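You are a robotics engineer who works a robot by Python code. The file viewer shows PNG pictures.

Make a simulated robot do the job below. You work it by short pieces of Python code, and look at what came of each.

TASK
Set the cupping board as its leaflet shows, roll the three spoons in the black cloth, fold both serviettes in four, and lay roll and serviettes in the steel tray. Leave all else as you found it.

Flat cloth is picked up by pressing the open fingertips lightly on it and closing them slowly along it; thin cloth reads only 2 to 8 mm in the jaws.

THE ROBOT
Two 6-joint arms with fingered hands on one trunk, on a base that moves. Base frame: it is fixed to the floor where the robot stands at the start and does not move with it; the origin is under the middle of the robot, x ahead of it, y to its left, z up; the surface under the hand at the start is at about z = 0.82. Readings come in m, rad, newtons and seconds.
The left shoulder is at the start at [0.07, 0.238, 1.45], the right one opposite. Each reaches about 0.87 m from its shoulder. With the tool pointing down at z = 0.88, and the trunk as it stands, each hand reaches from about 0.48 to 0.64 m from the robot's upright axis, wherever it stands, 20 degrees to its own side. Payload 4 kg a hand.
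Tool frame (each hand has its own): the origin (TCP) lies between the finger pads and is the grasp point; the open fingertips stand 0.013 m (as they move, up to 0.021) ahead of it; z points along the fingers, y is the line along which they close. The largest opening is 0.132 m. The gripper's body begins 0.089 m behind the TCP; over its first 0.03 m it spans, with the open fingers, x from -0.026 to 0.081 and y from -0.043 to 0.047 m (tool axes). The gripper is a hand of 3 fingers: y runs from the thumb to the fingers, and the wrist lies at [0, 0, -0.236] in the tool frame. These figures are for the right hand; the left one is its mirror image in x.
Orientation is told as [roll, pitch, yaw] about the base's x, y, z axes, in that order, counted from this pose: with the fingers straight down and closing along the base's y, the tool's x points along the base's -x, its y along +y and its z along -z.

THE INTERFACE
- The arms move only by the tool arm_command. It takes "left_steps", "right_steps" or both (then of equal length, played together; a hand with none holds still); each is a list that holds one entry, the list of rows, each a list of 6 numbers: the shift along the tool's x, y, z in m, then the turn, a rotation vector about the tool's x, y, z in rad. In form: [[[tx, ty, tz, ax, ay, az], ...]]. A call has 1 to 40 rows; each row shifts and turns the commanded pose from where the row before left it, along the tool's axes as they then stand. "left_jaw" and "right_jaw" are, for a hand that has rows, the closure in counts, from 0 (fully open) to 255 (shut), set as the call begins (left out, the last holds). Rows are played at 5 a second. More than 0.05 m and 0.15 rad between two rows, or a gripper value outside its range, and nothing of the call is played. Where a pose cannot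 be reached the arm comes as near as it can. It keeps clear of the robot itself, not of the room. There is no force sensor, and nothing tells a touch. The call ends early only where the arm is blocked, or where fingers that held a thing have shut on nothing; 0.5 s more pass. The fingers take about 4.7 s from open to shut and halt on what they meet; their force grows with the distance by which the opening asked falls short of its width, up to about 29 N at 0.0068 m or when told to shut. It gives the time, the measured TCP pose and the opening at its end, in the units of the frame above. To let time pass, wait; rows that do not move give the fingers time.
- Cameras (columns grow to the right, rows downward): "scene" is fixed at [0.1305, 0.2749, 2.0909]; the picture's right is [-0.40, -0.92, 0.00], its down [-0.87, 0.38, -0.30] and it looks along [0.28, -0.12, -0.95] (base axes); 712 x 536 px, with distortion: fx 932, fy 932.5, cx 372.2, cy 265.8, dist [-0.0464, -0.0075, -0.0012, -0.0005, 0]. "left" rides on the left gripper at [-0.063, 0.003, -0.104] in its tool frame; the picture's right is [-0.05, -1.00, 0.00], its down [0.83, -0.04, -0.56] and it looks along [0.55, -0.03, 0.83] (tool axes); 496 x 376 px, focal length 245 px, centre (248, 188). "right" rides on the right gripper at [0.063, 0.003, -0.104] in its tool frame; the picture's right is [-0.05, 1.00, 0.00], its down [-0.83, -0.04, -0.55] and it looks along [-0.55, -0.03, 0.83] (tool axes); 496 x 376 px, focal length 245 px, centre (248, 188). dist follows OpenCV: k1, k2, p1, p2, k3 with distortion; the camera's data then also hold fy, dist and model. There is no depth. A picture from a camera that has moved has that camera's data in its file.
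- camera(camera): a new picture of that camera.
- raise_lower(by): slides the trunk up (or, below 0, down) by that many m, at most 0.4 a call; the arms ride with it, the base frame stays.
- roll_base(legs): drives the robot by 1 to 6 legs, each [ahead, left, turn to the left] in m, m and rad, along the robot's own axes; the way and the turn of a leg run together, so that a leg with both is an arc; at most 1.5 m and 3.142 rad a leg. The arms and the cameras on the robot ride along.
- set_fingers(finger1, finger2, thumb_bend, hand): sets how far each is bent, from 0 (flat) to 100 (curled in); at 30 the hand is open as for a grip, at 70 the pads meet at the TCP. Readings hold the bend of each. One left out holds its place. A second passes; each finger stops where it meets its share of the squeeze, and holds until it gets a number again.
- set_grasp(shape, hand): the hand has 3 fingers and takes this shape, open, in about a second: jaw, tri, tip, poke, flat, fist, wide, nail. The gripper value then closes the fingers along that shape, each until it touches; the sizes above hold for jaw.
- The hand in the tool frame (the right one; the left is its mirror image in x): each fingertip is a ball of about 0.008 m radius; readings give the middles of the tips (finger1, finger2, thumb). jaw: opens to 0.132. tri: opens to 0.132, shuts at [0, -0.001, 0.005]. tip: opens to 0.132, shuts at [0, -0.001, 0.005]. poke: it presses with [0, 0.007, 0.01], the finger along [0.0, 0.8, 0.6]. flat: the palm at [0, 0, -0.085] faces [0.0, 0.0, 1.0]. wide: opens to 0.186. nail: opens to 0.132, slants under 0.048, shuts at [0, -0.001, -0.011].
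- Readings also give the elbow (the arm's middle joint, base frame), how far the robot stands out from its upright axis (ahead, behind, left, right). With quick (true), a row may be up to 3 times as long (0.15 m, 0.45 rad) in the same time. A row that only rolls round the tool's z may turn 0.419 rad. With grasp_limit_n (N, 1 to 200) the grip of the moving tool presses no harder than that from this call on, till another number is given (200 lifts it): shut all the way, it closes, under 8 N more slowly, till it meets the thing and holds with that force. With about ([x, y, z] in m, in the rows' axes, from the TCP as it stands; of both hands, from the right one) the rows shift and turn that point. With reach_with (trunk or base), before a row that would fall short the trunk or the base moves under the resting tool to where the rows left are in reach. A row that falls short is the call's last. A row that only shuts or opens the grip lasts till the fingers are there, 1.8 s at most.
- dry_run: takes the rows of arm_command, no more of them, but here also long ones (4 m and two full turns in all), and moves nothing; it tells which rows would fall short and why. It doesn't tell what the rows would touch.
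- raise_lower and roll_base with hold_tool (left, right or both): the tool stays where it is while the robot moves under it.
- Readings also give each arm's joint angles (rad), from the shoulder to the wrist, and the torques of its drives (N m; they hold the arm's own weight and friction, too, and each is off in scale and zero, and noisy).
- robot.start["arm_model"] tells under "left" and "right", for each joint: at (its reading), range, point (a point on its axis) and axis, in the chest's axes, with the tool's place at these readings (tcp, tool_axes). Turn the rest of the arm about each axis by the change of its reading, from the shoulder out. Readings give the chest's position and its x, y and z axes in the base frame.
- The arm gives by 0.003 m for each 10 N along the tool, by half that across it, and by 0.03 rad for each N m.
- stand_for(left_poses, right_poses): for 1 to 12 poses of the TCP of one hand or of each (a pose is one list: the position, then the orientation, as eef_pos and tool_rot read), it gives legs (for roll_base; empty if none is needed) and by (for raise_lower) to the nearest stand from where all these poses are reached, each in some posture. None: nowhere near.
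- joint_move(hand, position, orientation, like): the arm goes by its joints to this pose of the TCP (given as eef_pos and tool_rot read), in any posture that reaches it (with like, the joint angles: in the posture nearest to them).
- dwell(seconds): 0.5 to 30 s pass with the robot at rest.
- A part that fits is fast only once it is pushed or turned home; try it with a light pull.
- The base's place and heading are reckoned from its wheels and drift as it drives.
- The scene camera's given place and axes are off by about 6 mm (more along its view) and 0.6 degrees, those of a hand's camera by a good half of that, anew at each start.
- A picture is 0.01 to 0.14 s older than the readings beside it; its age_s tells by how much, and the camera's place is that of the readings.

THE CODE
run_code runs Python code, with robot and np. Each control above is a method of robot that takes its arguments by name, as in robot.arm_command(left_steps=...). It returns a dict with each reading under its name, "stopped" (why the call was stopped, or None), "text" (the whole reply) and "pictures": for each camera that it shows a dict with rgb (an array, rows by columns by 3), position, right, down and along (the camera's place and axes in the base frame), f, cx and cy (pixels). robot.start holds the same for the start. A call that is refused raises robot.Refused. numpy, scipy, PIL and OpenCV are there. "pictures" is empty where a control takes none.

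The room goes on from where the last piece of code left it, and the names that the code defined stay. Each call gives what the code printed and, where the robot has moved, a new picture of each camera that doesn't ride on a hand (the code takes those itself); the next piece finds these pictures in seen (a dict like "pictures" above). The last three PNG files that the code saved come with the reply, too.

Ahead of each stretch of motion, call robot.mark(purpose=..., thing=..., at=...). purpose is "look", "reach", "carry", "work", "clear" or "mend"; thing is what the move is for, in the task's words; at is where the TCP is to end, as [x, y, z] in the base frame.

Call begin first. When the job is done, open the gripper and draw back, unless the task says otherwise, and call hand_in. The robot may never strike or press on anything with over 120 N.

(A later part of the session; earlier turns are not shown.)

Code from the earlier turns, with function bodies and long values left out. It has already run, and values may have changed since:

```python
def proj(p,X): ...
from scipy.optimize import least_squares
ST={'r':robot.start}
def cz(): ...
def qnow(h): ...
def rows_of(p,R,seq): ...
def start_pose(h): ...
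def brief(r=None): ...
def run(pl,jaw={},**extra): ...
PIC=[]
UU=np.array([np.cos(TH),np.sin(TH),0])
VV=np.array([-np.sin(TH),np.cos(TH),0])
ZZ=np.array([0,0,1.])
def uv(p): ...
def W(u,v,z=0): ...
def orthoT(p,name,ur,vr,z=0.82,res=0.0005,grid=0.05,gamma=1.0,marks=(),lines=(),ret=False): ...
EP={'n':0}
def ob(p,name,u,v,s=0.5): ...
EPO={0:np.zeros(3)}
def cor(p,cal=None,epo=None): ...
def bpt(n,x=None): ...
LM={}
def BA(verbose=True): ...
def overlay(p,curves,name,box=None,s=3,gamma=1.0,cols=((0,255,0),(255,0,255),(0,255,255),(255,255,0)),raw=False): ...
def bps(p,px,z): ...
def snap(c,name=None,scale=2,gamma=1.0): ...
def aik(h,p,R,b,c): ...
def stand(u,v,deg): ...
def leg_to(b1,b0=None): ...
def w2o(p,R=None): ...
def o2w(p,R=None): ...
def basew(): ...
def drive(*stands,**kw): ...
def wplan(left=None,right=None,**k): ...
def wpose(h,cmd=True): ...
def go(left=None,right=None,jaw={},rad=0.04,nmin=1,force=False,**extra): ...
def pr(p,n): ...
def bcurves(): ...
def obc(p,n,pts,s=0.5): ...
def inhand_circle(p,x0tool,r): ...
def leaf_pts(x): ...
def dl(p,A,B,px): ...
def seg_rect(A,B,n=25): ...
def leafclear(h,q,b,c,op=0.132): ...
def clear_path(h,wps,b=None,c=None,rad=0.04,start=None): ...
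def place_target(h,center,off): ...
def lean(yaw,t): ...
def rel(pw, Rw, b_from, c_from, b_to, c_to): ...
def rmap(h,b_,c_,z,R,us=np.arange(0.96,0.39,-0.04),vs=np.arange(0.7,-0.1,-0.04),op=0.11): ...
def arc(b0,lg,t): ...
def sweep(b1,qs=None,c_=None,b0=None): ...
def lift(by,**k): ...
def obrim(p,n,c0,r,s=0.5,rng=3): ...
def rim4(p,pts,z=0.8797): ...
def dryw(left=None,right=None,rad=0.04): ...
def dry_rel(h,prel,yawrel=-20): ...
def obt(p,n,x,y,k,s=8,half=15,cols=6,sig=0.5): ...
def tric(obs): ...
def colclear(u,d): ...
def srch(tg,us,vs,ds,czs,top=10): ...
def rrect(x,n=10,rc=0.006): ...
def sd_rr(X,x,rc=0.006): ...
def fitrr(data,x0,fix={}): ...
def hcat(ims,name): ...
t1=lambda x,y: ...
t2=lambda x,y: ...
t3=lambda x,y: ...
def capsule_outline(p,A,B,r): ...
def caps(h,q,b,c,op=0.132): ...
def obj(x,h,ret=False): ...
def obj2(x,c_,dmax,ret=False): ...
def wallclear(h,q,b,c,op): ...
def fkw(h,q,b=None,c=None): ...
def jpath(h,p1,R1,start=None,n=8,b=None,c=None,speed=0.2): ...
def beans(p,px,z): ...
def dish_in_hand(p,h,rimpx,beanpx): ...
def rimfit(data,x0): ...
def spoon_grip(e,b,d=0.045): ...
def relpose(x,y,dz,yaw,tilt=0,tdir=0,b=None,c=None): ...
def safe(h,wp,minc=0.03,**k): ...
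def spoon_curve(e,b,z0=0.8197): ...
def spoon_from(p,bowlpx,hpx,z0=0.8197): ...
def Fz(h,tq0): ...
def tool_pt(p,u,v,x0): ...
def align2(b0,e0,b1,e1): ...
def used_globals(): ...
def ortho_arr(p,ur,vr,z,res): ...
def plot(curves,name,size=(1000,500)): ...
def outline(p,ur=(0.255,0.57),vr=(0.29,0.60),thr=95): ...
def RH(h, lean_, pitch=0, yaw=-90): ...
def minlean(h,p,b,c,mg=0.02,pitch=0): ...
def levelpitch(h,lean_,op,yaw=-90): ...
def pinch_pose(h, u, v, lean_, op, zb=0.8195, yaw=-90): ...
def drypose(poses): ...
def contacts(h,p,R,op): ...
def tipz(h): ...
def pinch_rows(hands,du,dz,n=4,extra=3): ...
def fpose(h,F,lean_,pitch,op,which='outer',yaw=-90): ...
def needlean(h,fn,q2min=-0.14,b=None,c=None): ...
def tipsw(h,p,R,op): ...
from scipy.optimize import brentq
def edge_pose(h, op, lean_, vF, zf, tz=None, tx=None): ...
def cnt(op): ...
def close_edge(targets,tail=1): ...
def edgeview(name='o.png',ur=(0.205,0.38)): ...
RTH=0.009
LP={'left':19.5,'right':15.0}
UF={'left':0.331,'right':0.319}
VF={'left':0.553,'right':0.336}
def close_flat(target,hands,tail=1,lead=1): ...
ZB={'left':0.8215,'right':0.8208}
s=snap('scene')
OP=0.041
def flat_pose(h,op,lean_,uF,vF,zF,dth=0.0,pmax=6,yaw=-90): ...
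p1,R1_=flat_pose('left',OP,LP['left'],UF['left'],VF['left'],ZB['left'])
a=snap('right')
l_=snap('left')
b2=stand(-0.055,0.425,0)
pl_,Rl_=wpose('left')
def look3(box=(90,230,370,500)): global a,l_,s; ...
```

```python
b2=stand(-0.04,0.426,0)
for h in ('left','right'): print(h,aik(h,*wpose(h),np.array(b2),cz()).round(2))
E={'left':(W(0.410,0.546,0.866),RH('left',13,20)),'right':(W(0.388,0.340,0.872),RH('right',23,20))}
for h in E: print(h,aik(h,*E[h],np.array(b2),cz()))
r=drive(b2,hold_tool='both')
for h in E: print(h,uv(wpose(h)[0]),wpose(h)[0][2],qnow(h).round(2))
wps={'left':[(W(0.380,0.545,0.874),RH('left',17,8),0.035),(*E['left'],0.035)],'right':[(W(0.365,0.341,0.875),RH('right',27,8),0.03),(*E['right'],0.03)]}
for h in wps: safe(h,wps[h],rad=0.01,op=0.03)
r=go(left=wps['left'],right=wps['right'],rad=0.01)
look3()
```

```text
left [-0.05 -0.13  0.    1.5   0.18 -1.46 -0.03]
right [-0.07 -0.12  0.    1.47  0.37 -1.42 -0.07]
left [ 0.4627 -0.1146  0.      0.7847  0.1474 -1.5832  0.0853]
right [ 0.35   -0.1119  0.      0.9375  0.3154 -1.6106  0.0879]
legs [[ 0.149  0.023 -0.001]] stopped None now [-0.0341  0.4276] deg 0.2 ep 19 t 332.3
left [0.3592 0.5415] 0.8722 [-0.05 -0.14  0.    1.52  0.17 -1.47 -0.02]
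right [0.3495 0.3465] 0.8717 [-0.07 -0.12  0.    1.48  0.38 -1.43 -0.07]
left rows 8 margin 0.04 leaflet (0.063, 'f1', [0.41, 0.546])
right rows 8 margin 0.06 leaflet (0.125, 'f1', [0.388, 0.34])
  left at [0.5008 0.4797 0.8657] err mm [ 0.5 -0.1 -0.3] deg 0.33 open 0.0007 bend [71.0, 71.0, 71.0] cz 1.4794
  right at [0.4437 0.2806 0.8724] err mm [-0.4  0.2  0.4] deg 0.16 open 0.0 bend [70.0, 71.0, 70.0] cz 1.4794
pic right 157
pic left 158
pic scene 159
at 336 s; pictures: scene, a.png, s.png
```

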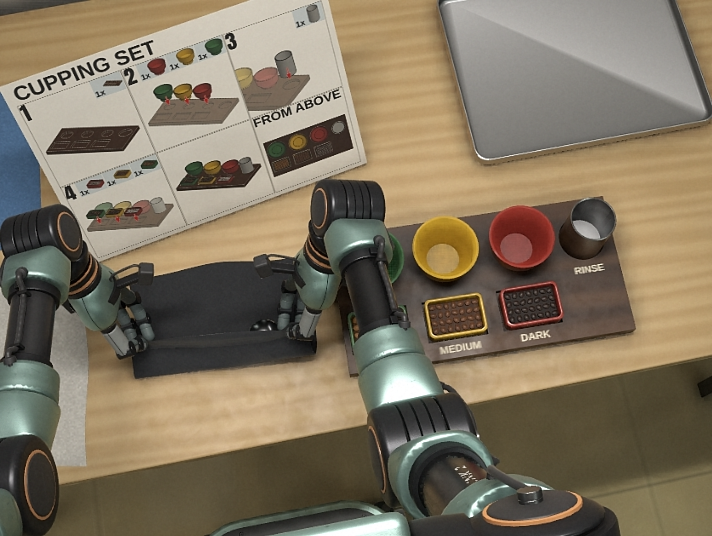

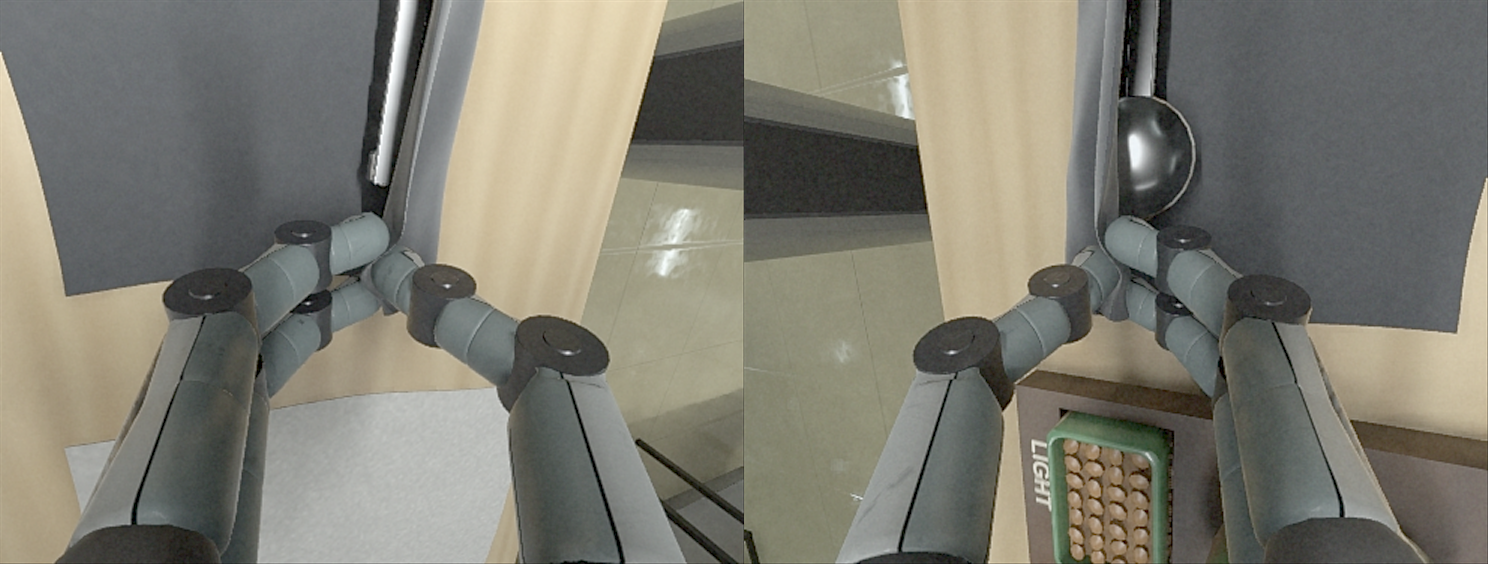

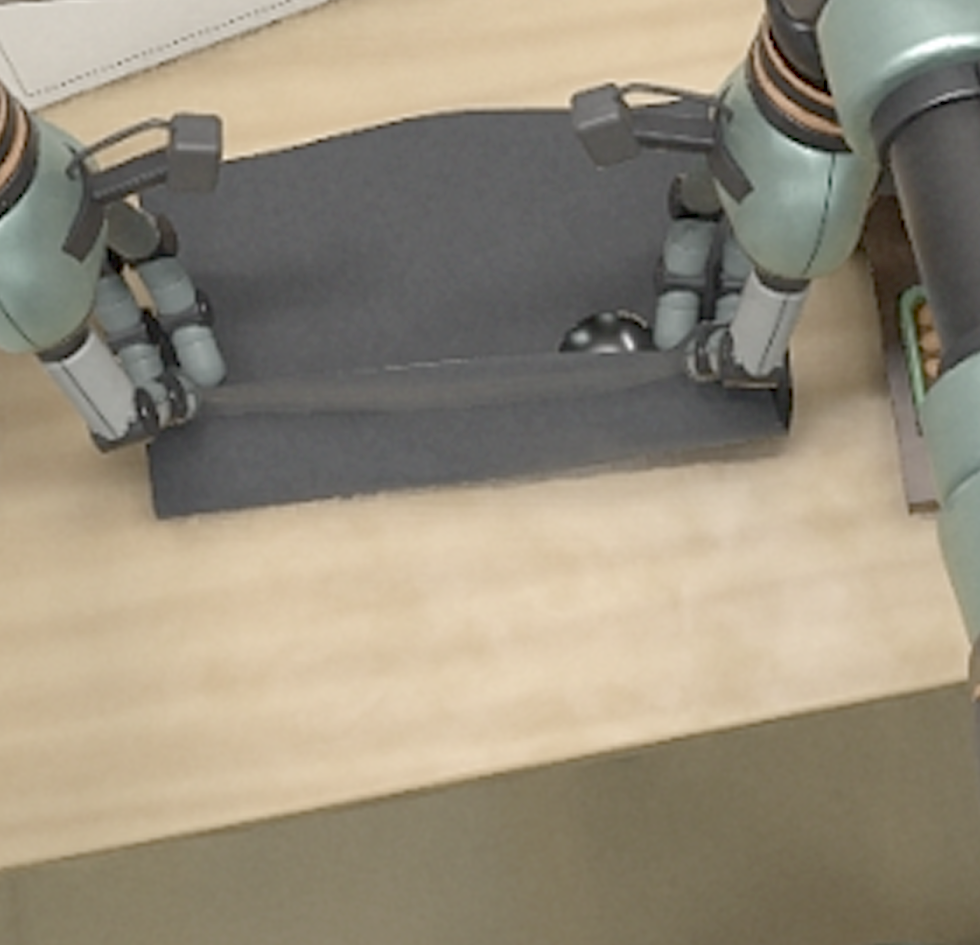

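```python
hcat([overlay(l_,[],None,box=(200,0,340,230),s=4,gamma=0.5),overlay(a,[],None,box=(190,0,330,230),s=4,gamma=0.5)],'a.png')
orthoT(cor(s),'o3.png',(0.32,0.52),(0.29,0.60),z=0.845,res=0.0003,grid=0.02,gamma=0.55)
for h,p_,px in (('right',a,(1457-744,333)),('left',l_,(65,296))):
    print(h,uv(bps(p_,np.array([px])/1.5,0.8205)[0]))
print('wFR',uv(bps(l_,np.array([[65,447]])/1.5,0.8205)[0]),uv(LM['wFR']))
print('BNL',uv(bps(a,np.array([[1016-744,386]])/1.5,0.8411)[0]),uv(bpt('BNL')))
```

```text
right [0.5029 0.3122]
left [0.5133 0.563 ]
wFR [0.5261 0.6285] [0.5247 0.6262]
BNL [0.3166 0.2757] [0.3142 0.2753]
at 336 s; pictures: a.png, o3.png
```

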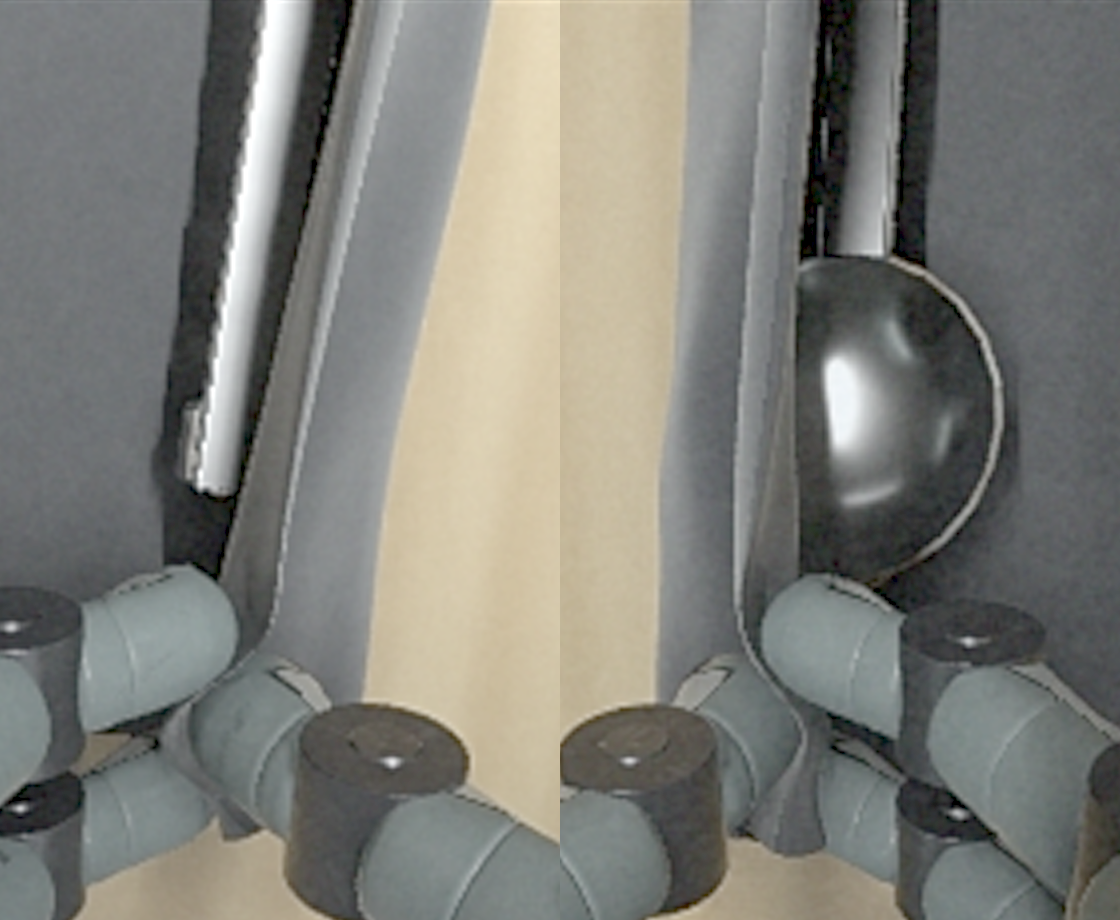

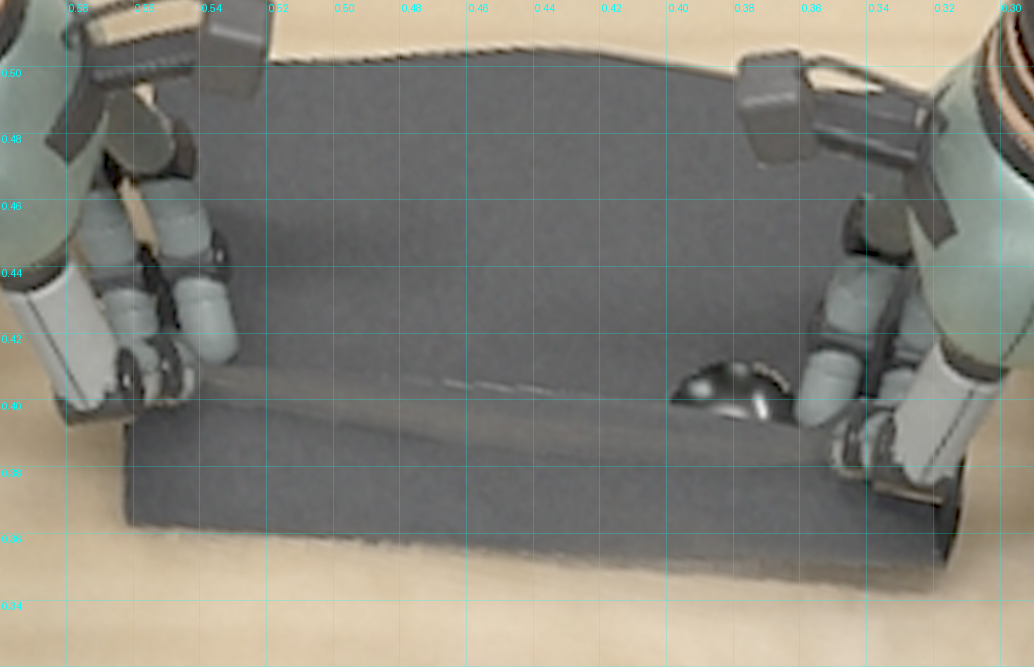

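```python
r=go(left=[(W(0.420,0.546,0.855),RH('left',13,20),0.03)],right=[(W(0.393,0.340,0.869),RH('right',23,20),0.02)])
wps={'left':[(W(0.436,0.546,0.851),RH('left',13,17),0.022),(W(0.462,0.546,0.848),RH('left',13,10),0.035)],
     'right':[(W(0.409,0.339,0.865),RH('right',23,19),0.022),(W(0.437,0.338,0.857),RH('right',22,14),0.035)]}
for h in wps:
    safe(h,wps[h],rad=0.005,op=0.03,minc=0.02); T=tipsw(h,*wps[h][-1][:2],0.024); print(np.c_[T@UU,T@VV,T[:,2]].round(3).tolist())
r=go(left=wps['left'],right=wps['right'],jaw={'left':cnt(0.024),'right':cnt(0.024)},rad=0.005)
look3()
```

```text
left at [0.5105 0.4777 0.8548] err mm [ 0.4 -0.5 -0.2] deg 0.28 open 0.0007 bend [71.0, 71.0, 71.0] cz 1.4795
  right at [0.4489 0.2801 0.8695] err mm [-0.1  0.5  0.5] deg 0.15 open 0.0 bend [70.0, 71.0, 70.0] cz 1.4795
left rows 8 margin 0.06 leaflet (0.021, 'f1', [0.462, 0.546])
[[0.481, 0.533, 0.842], [0.48, 0.557, 0.837], [0.441, 0.545, 0.848]]
right rows 8 margin 0.07 leaflet (0.082, 'f1', [0.437, 0.338])
[[0.456, 0.351, 0.852], [0.454, 0.329, 0.843], [0.416, 0.34, 0.858]]
  left at [0.5522 0.471  0.8481] err mm [ 0.7 -0.1  0.1] deg 0.29 open 0.0242 bend [63.0, 63.0, 62.0] cz 1.4794
  right at [0.4923 0.2705 0.8569] err mm [ 0.3  0.3 -0.1] deg 0.12 open 0.0255 bend [63.0, 63.0, 62.0] cz 1.4794
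pic right 160
pic left 161
pic scene 162
at 343 s; pictures: scene, a.png, s.png
```

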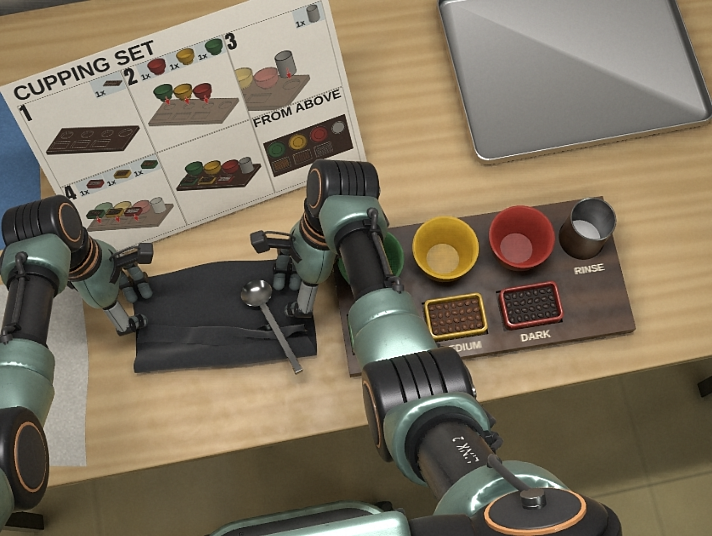

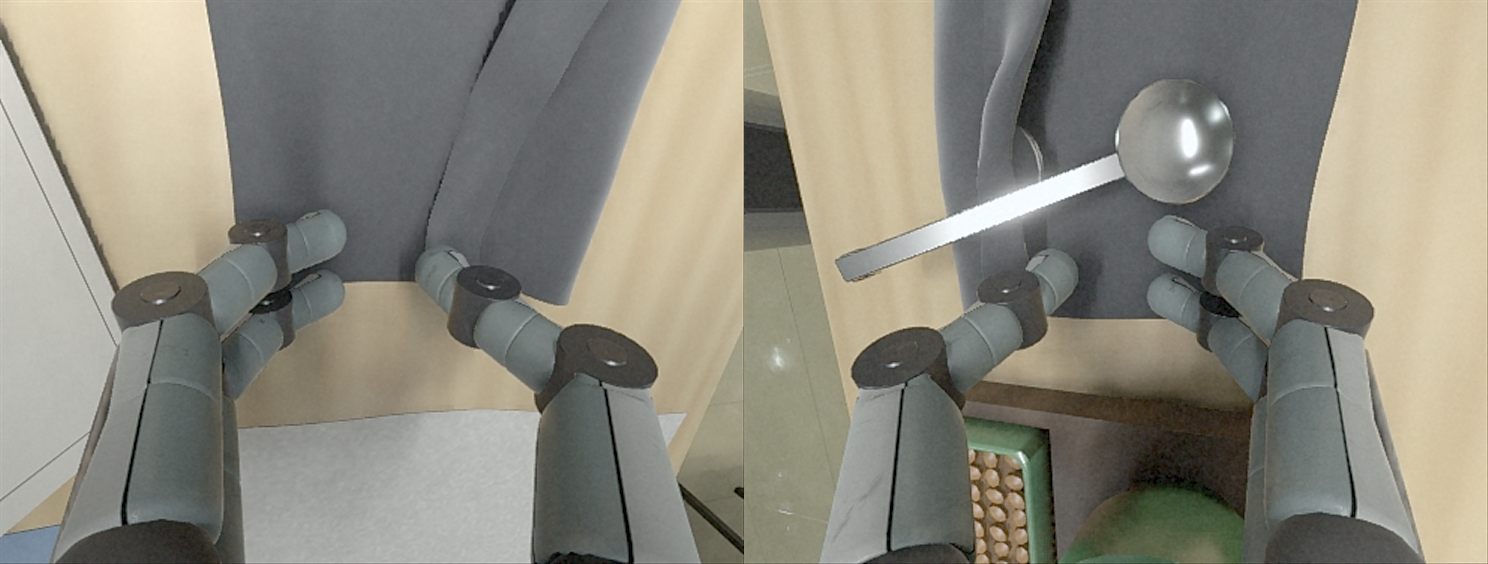

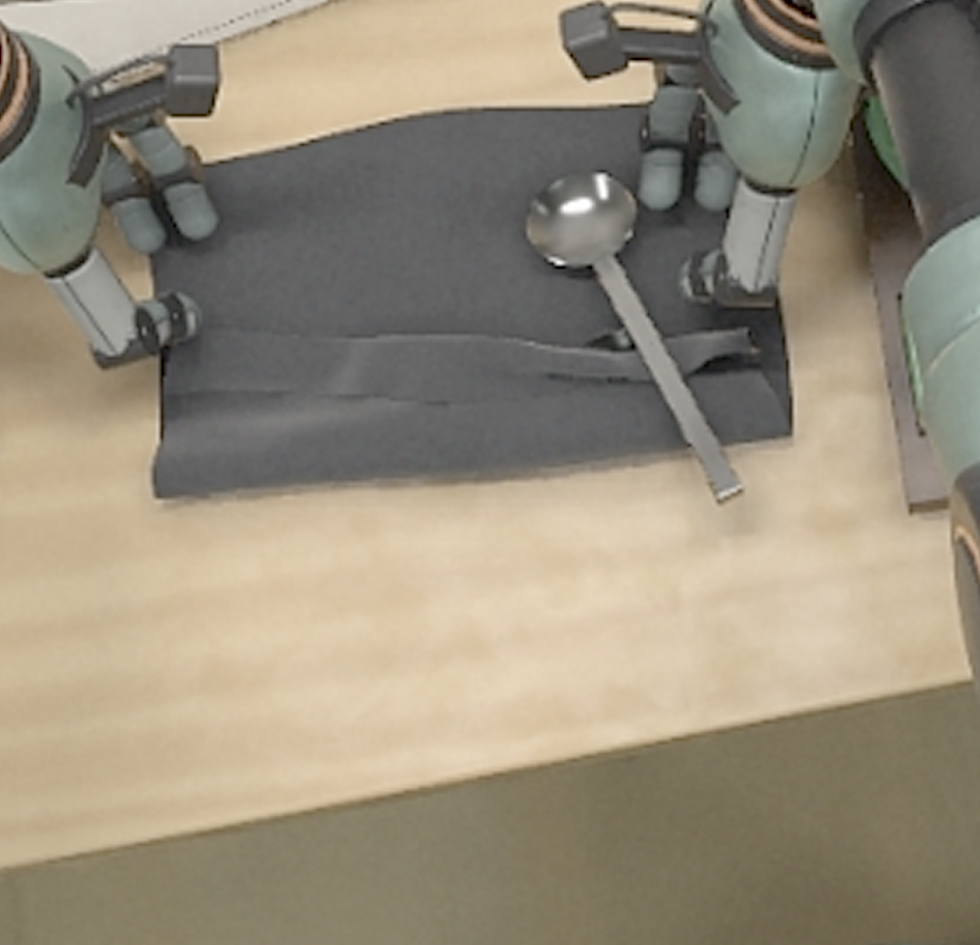

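```python
a=snap('right'); l_=snap('left'); s=snap('scene')
overlay(a,[],'a.png',box=(40,0,380,250),s=3.5,gamma=0.5); overlay(l_,[],'l.png',box=(200,0,496,250),s=3.5,gamma=0.5)
orthoT(cor(s),'o3.png',(0.30,0.53),(0.28,0.60),z=0.83,res=0.0003,grid=0.02,gamma=0.55); brief()
```

```text
pic right 163
pic left 164
pic scene 165
t 343.3 stopped None base [0.0425, 0.4375, -0.165] cz 1.4794 out [0.58, 0.27, 0.3, 0.3]
  left [0.5522, 0.471, 0.8481] [-0.183, -0.223, -1.695] open 0.0242 bend [63.0, 63.0, 62.0] q [0.525, -0.113, 0.0, 0.668, 0.145, -1.356, 0.047]
  right [0.4923, 0.2705, 0.8569] [-0.262, 0.374, -1.836] open 0.0255 bend [63.0, 63.0, 62.0] q [0.461, -0.103, 0.0, 0.756, 0.309, -1.44, 0.026]
at 343 s; pictures: a.png, l.png, o3.png
```

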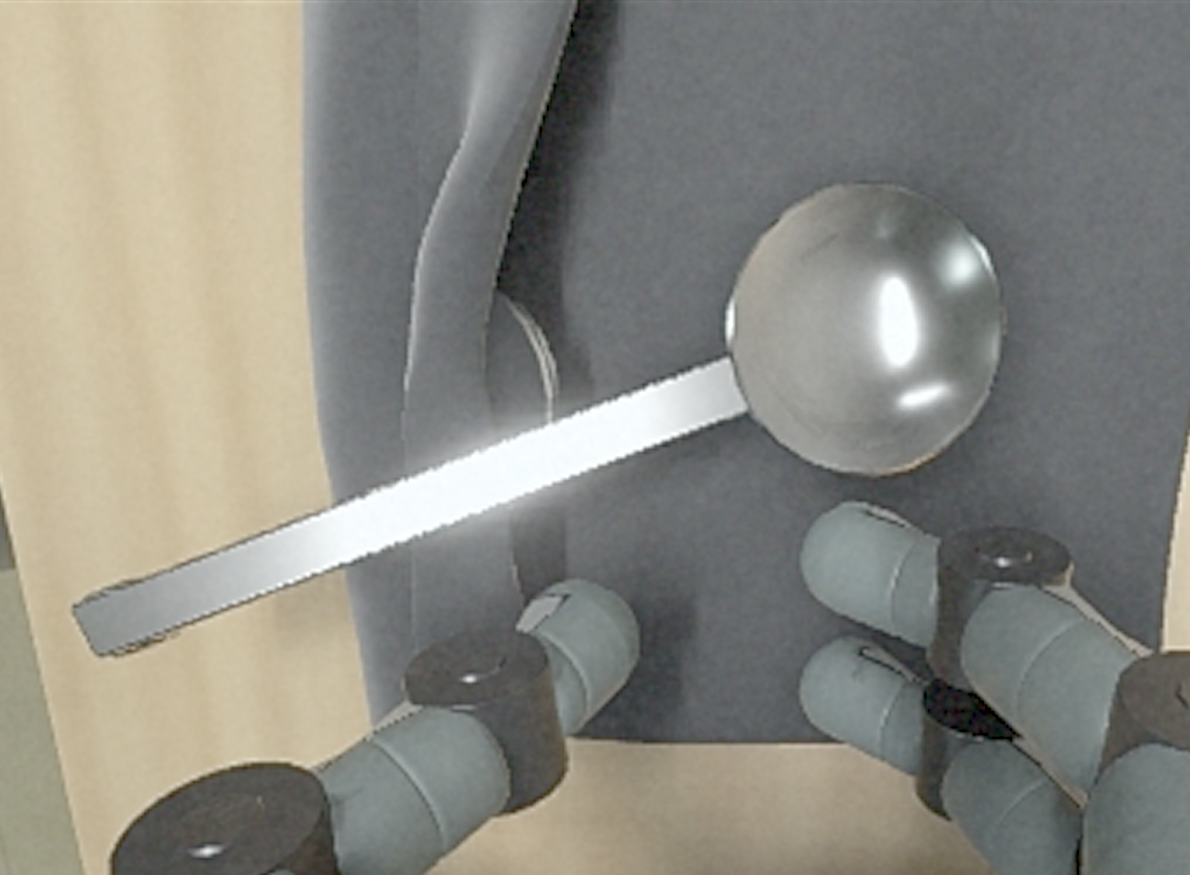

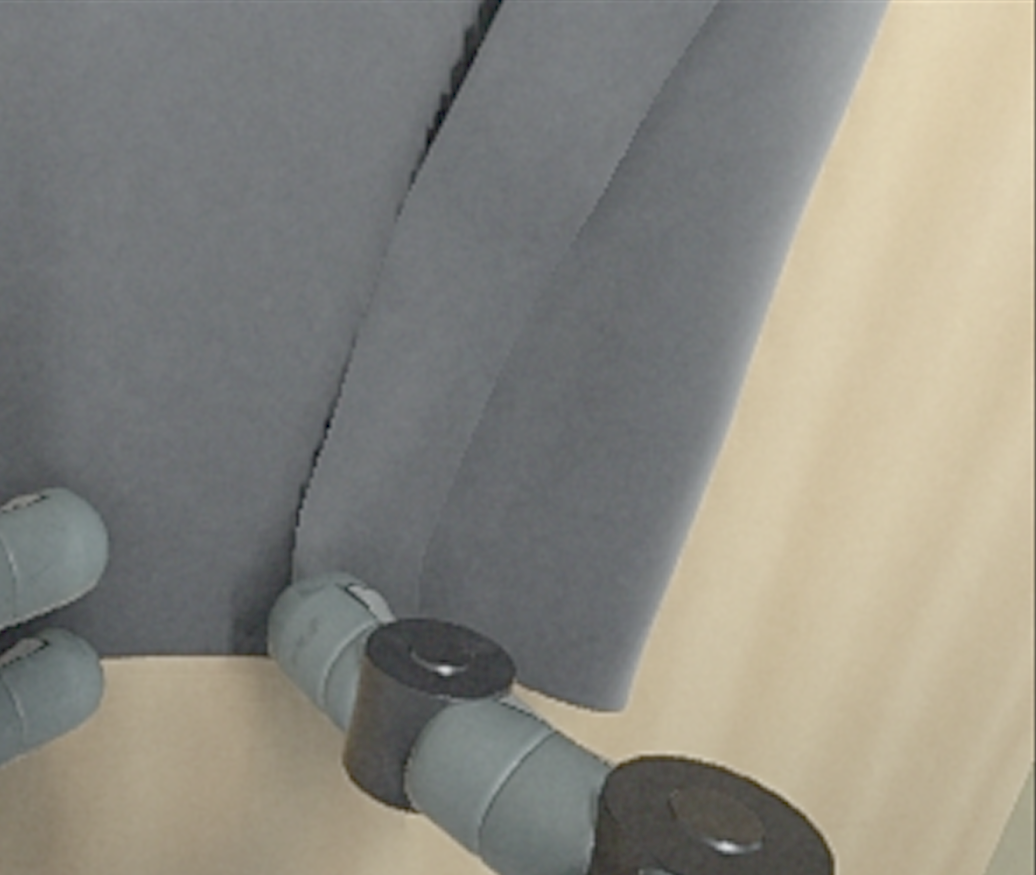

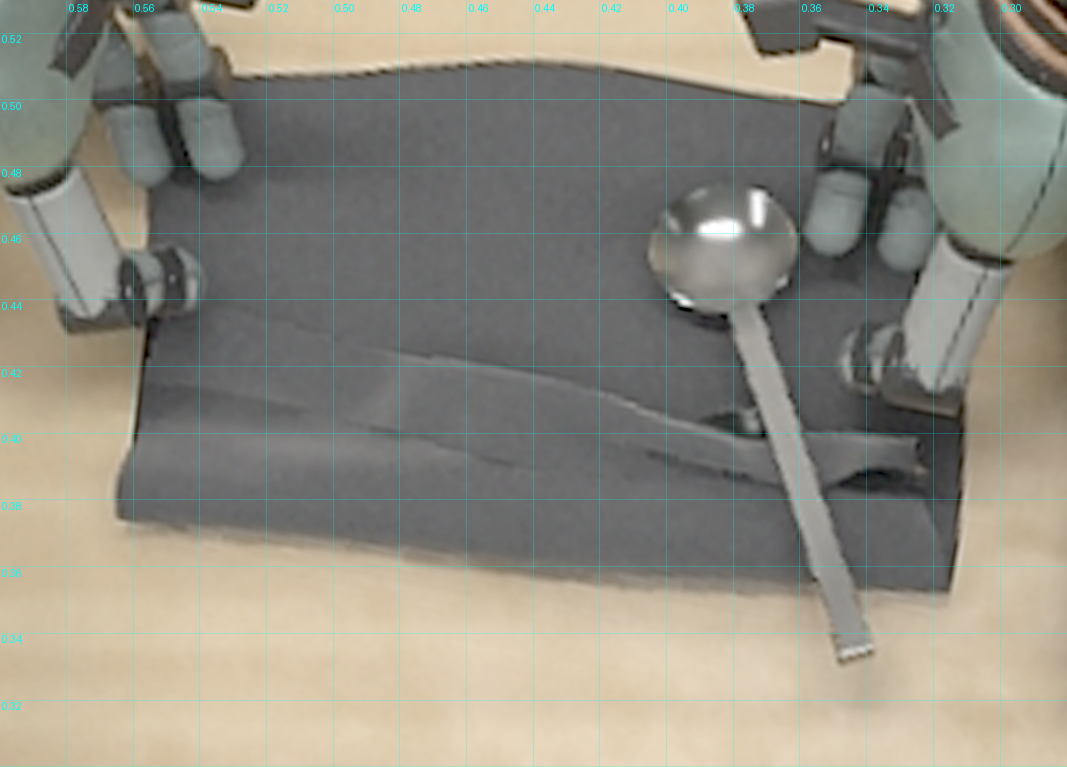

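```python
ob(PIC[157],'BNL',(1016-744)/1.5,386/1.5,0.8); ob(PIC[158],'wFR',65/1.5,447/1.5,0.8)
old=EPO[EP['n']].copy(); BA(False); print(old,EPO[EP['n']])
overlay(s,[],'s.png',box=(230,270,320,385),s=9,gamma=0.55)
rim=np.array([(728,330),(745,262),(790,205),(860,182),(930,195),(980,240),(1003,315),(990,395),(940,455),(870,474),(800,458),(750,410)])/3.5+[40,0]
def fit3d(p,px,x0,r=0.022):
    q=cor(p); C=np.array(q['position'])
    def res(x):
        n=np.array([x[3],x[4],1.]); n/=np.linalg.norm(n); P0=bps(p,px,0.7); d=P0-C; t=((x[:3]-C)@n)/(d@n); P=C+d*t[:,None]
        return (np.linalg.norm(P-x[:3],axis=1)-r)/0.0003
    o=least_squares(res,x0,x_scale=[1e-3]*3+[0.05]*2); return o.x,np.abs(o.fun).max()
for n0 in (UU*0.25,-UU*0.25):
    x,e=fit3d(a,rim,np.r_[W(0.452,0.383,0.833),n0[:2]]); print(uv(x[:3]),x[2].round(4),'normal',(np.r_[x[3:],0]@np.c_[UU,VV]).round(2),e.round(1))
lo=np.array([(500,290),(530,320),(552,360),(556,400)])/3.5+[40,0]
for z in (0.8418,0.845): print([uv(k).round(4).tolist() for k in bps(a,lo,z)])
```

```text
[ 0.0172 -0.0127 -0.0511] [ 0.0154 -0.0118 -0.0551]
[0.4552 0.3832] 0.8325 normal [0.36 0.04] 1.0
[0.4537 0.3821] 0.8325 normal [-0.14 -0.34] 1.0
[[0.3972, 0.3934], [0.402, 0.3884], [0.4053, 0.382], [0.4054, 0.3757]]
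[[0.3989, 0.3927], [0.4037, 0.3878], [0.4068, 0.3815], [0.4069, 0.3754]]
at 343 s; pictures: s.png
```

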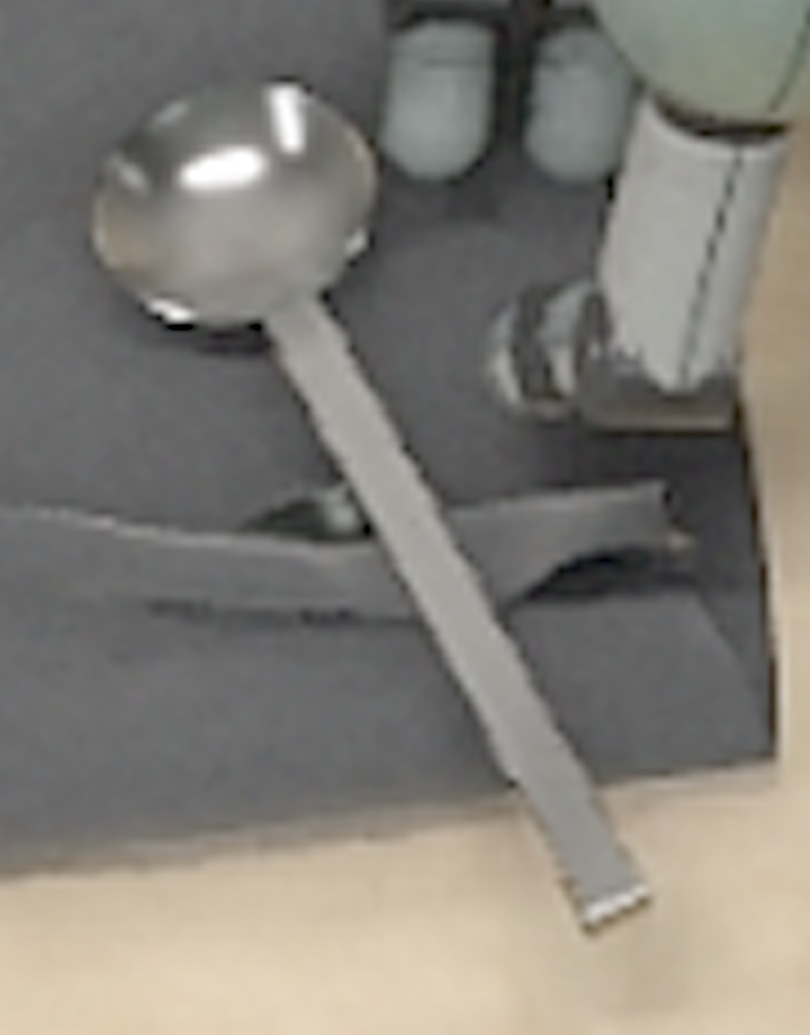

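```python
sp_=lambda x,y:(230+x/9,270+y/9); rp_=lambda x,y:(40+x/3.5,y/3.5)
for name,ps,pr2 in (('end',(620,912),(88,630)),('neck',(295,310),(738,386)),('bowl',(236,205),(866,328))):
    X=tric([(s,*sp_(*ps)),(a,*rp_(*pr2))]); X=X[0] if isinstance(X,tuple) else X; print(name,uv(X).round(4),X[2].round(4)); globals()['X_'+name]=X
print(np.linalg.norm(X_end-X_bowl))
```

```text
end [0.326  0.3417] 0.8649
neck [0.4347 0.3762] 0.8363
bowl [0.4546 0.3834] 0.8319
0.13912267015941382
at 343 s; pictures: none, as the robot has not moved
```

```python
def curve_tri(p1,px1,p2,px2,zr=(0.82,0.87)):
    # for every point of curve 1 find the height at which it falls on polyline 2 in picture 2
    px2=np.array(px2,float); D=np.vstack([np.linspace(px2[i],px2[i+1],60) for i in range(len(px2)-1)]); out=[]
    for q in np.array(px1,float):
        zs=np.arange(zr[0],zr[1],0.0005); P=np.array([bps(p1,q[None],z)[0] for z in zs]); pp=proj(cor(p2),P)
        d=np.linalg.norm(pp[:,None]-D[None],axis=2).min(1); k=d.argmin(); out.append([*uv(P[k]).round(4),round(zs[k],4),round(d[k],1)])
    return np.array(out)
def s_from_ortho(pts,ur=(0.30,0.53),vr=(0.28,0.60),res=0.0003,z=0.83):
    return proj(cor(s),np.array([W(ur[1]-y*res,vr[1]-x*res,z) for x,y in pts]))
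lp_=lambda P:np.array(P)/3.5+[200,0]; rp2=lambda P:np.array(P)/3.5+[40,0]
lipS=s_from_ortho([(160,305),(250,325),(330,345),(400,355),(500,370),(600,395),(700,425),(760,435),(820,435),(920,437)])
hemS=s_from_ortho([(150,385),(300,408),(400,432),(500,462),(560,470),(650,455),(750,482),(810,487),(870,465),(925,470)])
print('lip L',curve_tri(l_,lp_([(497,5),(440,120),(400,220),(350,360),(310,490),(295,570)]),s,lipS))
print('hem L',curve_tri(l_,lp_([(712,5),(650,100),(580,230),(500,380),(440,510),(420,590)]),s,hemS))
print('lip R',curve_tri(a,rp2([(575,5),(535,130),(500,260),(487,380),(512,540),(520,590)]),s,lipS))
print('hem R',curve_tri(a,rp2([(478,40),(462,150),(425,230),(408,380),(408,600)]),s,hemS))
overlay(s,[lipS,hemS],'s.png',box=(125,290,325,385),s=6,gamma=0.5)
```

```text
lip L [[0.4203 0.461  0.831  0.1   ]
 [0.4236 0.4736 0.8255 0.1   ]
 [0.4264 0.4865 0.8225 0.    ]
 [0.4308 0.507  0.82   0.3   ]
 [0.4355 0.5281 0.8205 0.    ]
 [0.4378 0.5413 0.8235 0.1   ]]
hem L [[0.3927 0.46   0.8375 0.2   ]
 [0.3968 0.4706 0.8345 0.1   ]
 [0.4017 0.4871 0.8315 0.1   ]
 [0.408  0.5088 0.8275 0.1   ]
 [0.4123 0.5307 0.823  0.3   ]
 [0.4143 0.5449 0.824  0.1   ]]
lip R [[0.4127 0.4327 0.839  0.2   ]
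 [0.4065 0.415  0.8435 0.2   ]
 [0.4005 0.3965 0.847  0.2   ]
 [0.3962 0.3791 0.847  0.1   ]
 [0.3959 0.3534 0.8435 0.1   ]
 [0.3959 0.3448 0.8425 0.1   ]]
hem R [[0.39   0.4364 0.828  0.1   ]
 [0.3898 0.4167 0.8365 0.    ]
 [0.3886 0.4019 0.848  0.1   ]
 [0.3825 0.38   0.848  0.1   ]
 [0.3821 0.3449 0.8545 0.2   ]]
at 343 s; pictures: s.png
```

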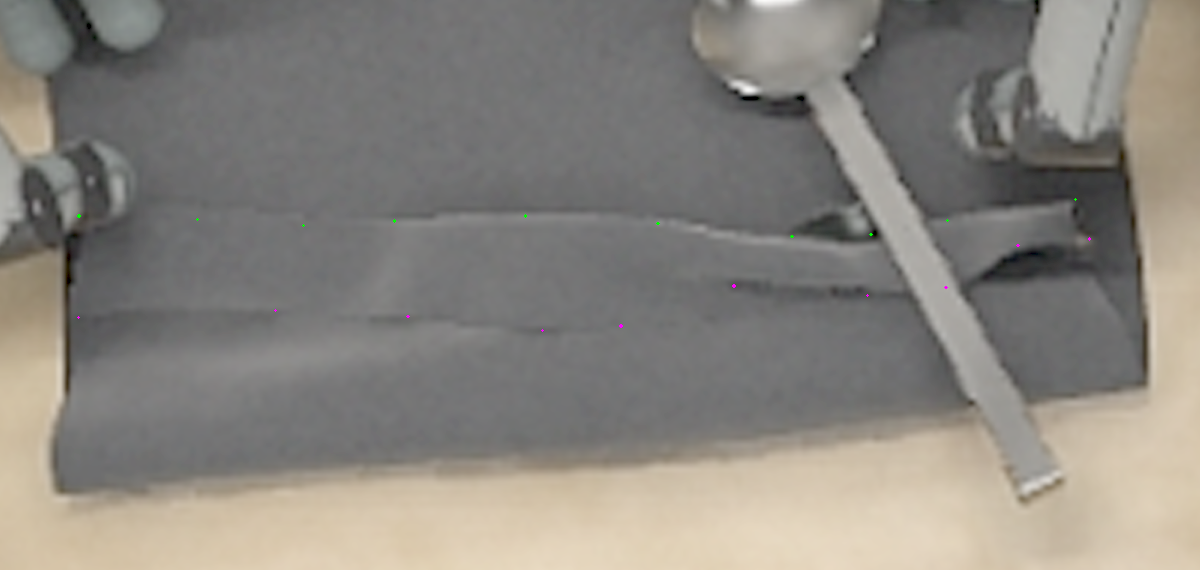

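```python
OP=0.036
l,q=needlean('left',lambda l:flat_pose('left',OP,l,0.448,0.552,0.8205),q2min=-0.15); print(l,q)
l2,q=needlean('left',lambda l:flat_pose('left',0.0,l,0.415,0.552,0.8205),q2min=-0.15); print(l2,q)
LP['left']=max(l,l2); UF['left']=0.448; VF['left']=0.552; ZB['left']=0.8205
p1,R1_=flat_pose('left',OP,LP['left'],UF['left'],VF['left'],ZB['left'])
wl=[(p1+0.016*ZZ,R1_,0.04),(p1+0.005*ZZ,R1_,0.03),(p1,R1_,0.012)]
pr_,Rr_=wpose('right'); wr=[(pr_+0.03*ZZ-0.003*VV,Rr_,0.06),(W(0.42,0.30,0.925),RH('right',14,8),0.08)]
safe('left',wl,rad=0.004,op=0.04,minc=0.015); safe('right',wr,rad=0.01)
robot.mark(purpose='mend',thing='black cloth',at=p1.tolist())
r=go(left=wl,right=wr,jaw={'left':cnt(OP)},rad=0.004)
print(tipz('left'))
look3(box=(90,210,370,440))
```

```text
13.5 [ 0.1545 -0.1459  0.      1.1585  0.0948 -1.2654 -0.0128]
14.5 [ 0.0578 -0.1472  0.      1.272   0.1123 -1.2306 -0.0442]
left rows 9 margin 0.03 leaflet (0.031, 'f1', [0.455, 0.544])
right rows 7 margin 0.05 leaflet (0.066, 'f1', [0.435, 0.336])
  left at [0.5132 0.4744 0.8368] err mm [ 0.6 -0.2  1.8] deg 0.22 open 0.037 bend [59.0, 59.0, 59.0] cz 1.4795
  right at [0.4702 0.2369 0.9256] err mm [-1.3  0.4  0.6] deg 0.21 open 0.0255 bend [63.0, 63.0, 62.0] cz 1.4795
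[[0.4473, 0.5289, 0.8281], [0.4488, 0.5514, 0.8212], [0.3946, 0.541, 0.824]]
pic right 166
pic left 167
pic scene 168
at 346 s; pictures: scene, a.png, s.png
```

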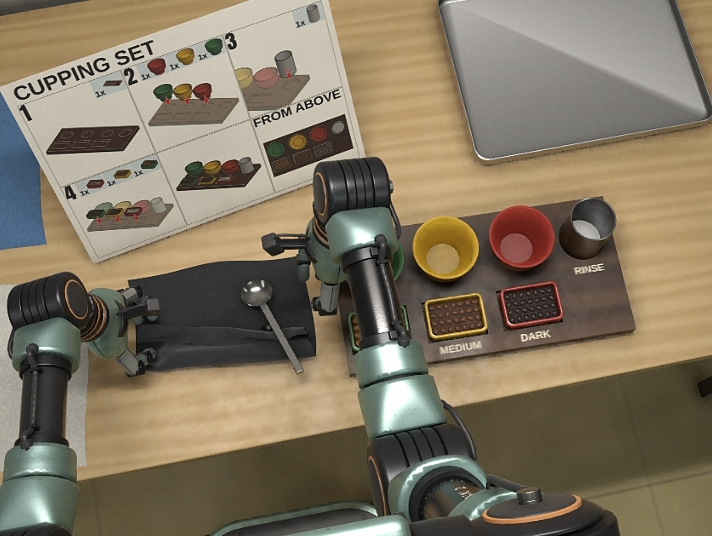

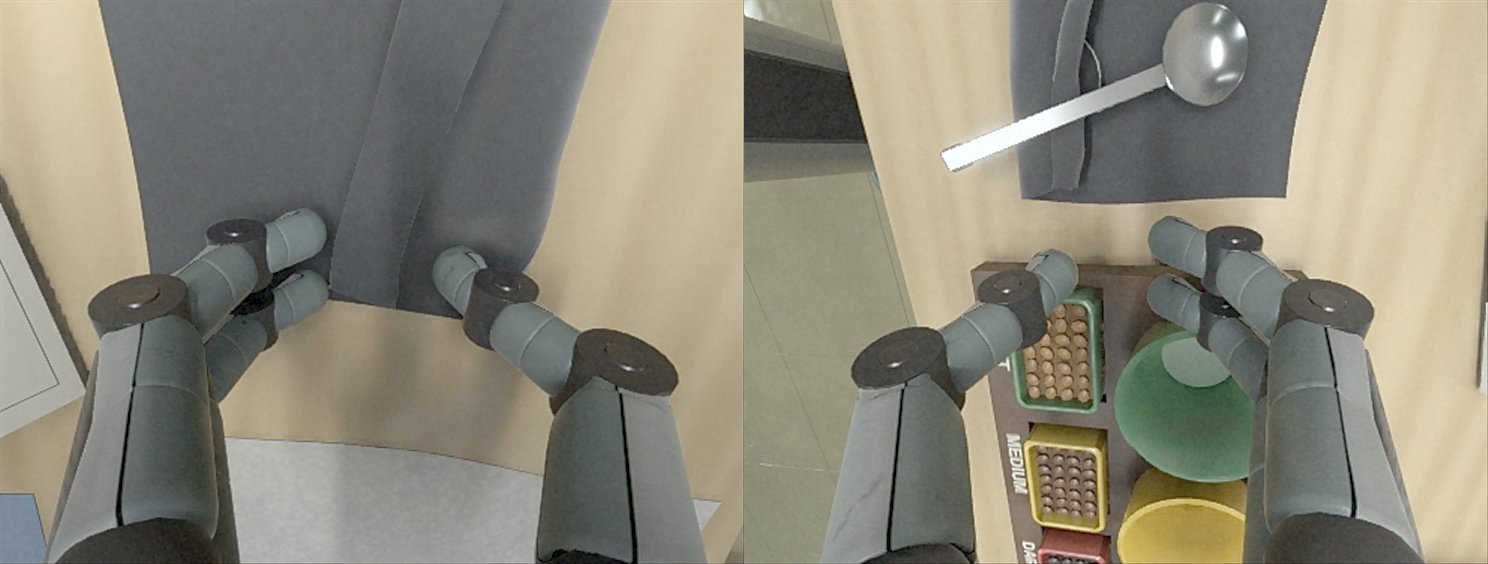

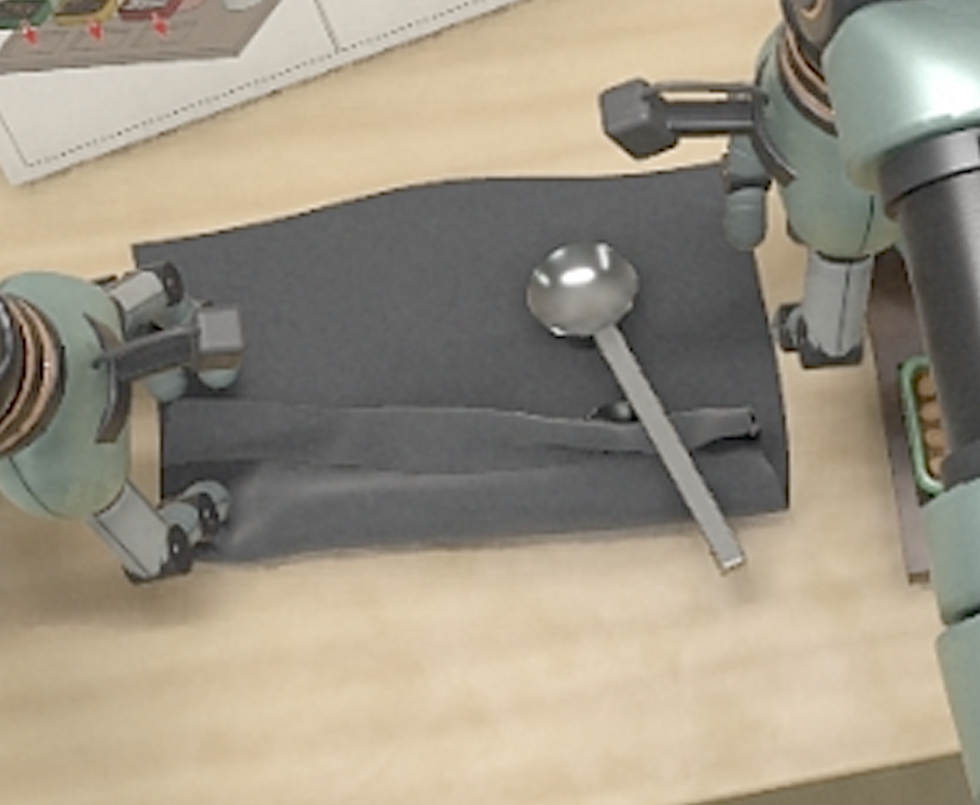

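```python
def close_gen(h,target,lean_,uT0,uF0,vF,zF,share,lead=1,tail=0,dth=0.0,op0=None):
    # share = part of the closing travel made by the fingers (0: thumb sweeps, 1: fingers sweep)
    op0=op0 or ST['r'][h+'_opening']; n=int(np.ceil((op0-target)/0.0056))+tail; seq=[]
    for k in range(1,n+1):
        op=max(target,op0-0.0056*(k+lead)); seq.append(w2o(*flat_pose(h,op,lean_,uF0-share*(op0-op),vF,zF,dth=dth)))
    return seq
robot.mark(purpose='mend',thing='black cloth',at=W(0.41,0.541,0.835).tolist())
pl={'left':close_gen('left',0.016,15.0,0.395,0.448,0.552,0.8208,0.85,dth=0.001)}
t=robot.dry_run(left_steps=[rows_of(*start_pose('left'),pl['left'])])['text']; assert 'short' not in t,t
r=run(pl,{'left':cnt(0.016)})
print(tipz('left'))
l_=snap('left'); overlay(l_,[],'a.png',box=(140,40,400,280),s=3.8,gamma=0.5)
```

```text
left at [0.5048 0.476  0.836 ] err mm [-0.1  0.   0.2] deg 0.09 open 0.0103 bend [71.0, 70.0, 72.0] cz 1.4794
[[0.422, 0.5296, 0.8293], [0.4237, 0.5521, 0.8226], [0.4097, 0.5412, 0.8288]]
pic left 169
at 347 s; pictures: scene, a.png
```

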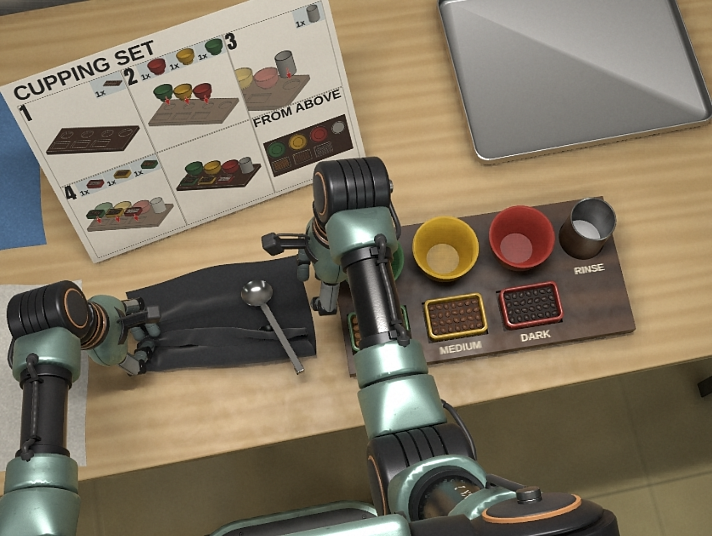

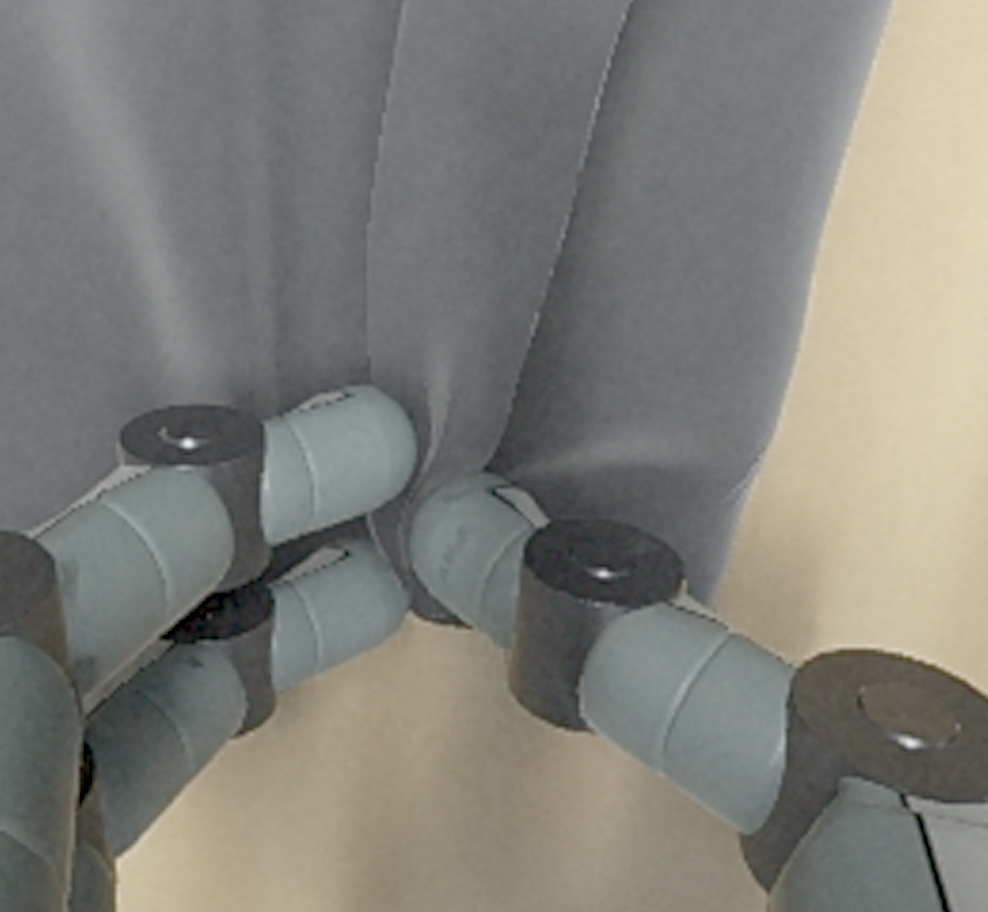

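```python
pl_,Rl_=wpose('left')
r=go(left=[(pl_+0.02*ZZ-0.006*UU,RH('left',17,-3),0.03)],jaw={'left':255})
print(ST['r']['left_fingertips'])
l_=snap('left'); s=snap('scene'); overlay(l_,[],'a.png',box=(60,0,420,300),s=3,gamma=0.5); overlay(s,[],'s.png',box=(90,230,340,400),s=4.5,gamma=0.5)
```

```text
left at [0.4986 0.4772 0.8563] err mm [-0.3  0.2  0.5] deg 0.06 open 0.0031 bend [72.0, 70.0, 74.0] cz 1.4794
[[-0.0115, 0.0044, 0.0016], [0.012, 0.0084, 0.0049], [0.0012, -0.0026, 0.0013]]
pic left 170
pic scene 171
at 349 s; pictures: scene, a.png, s.png
```

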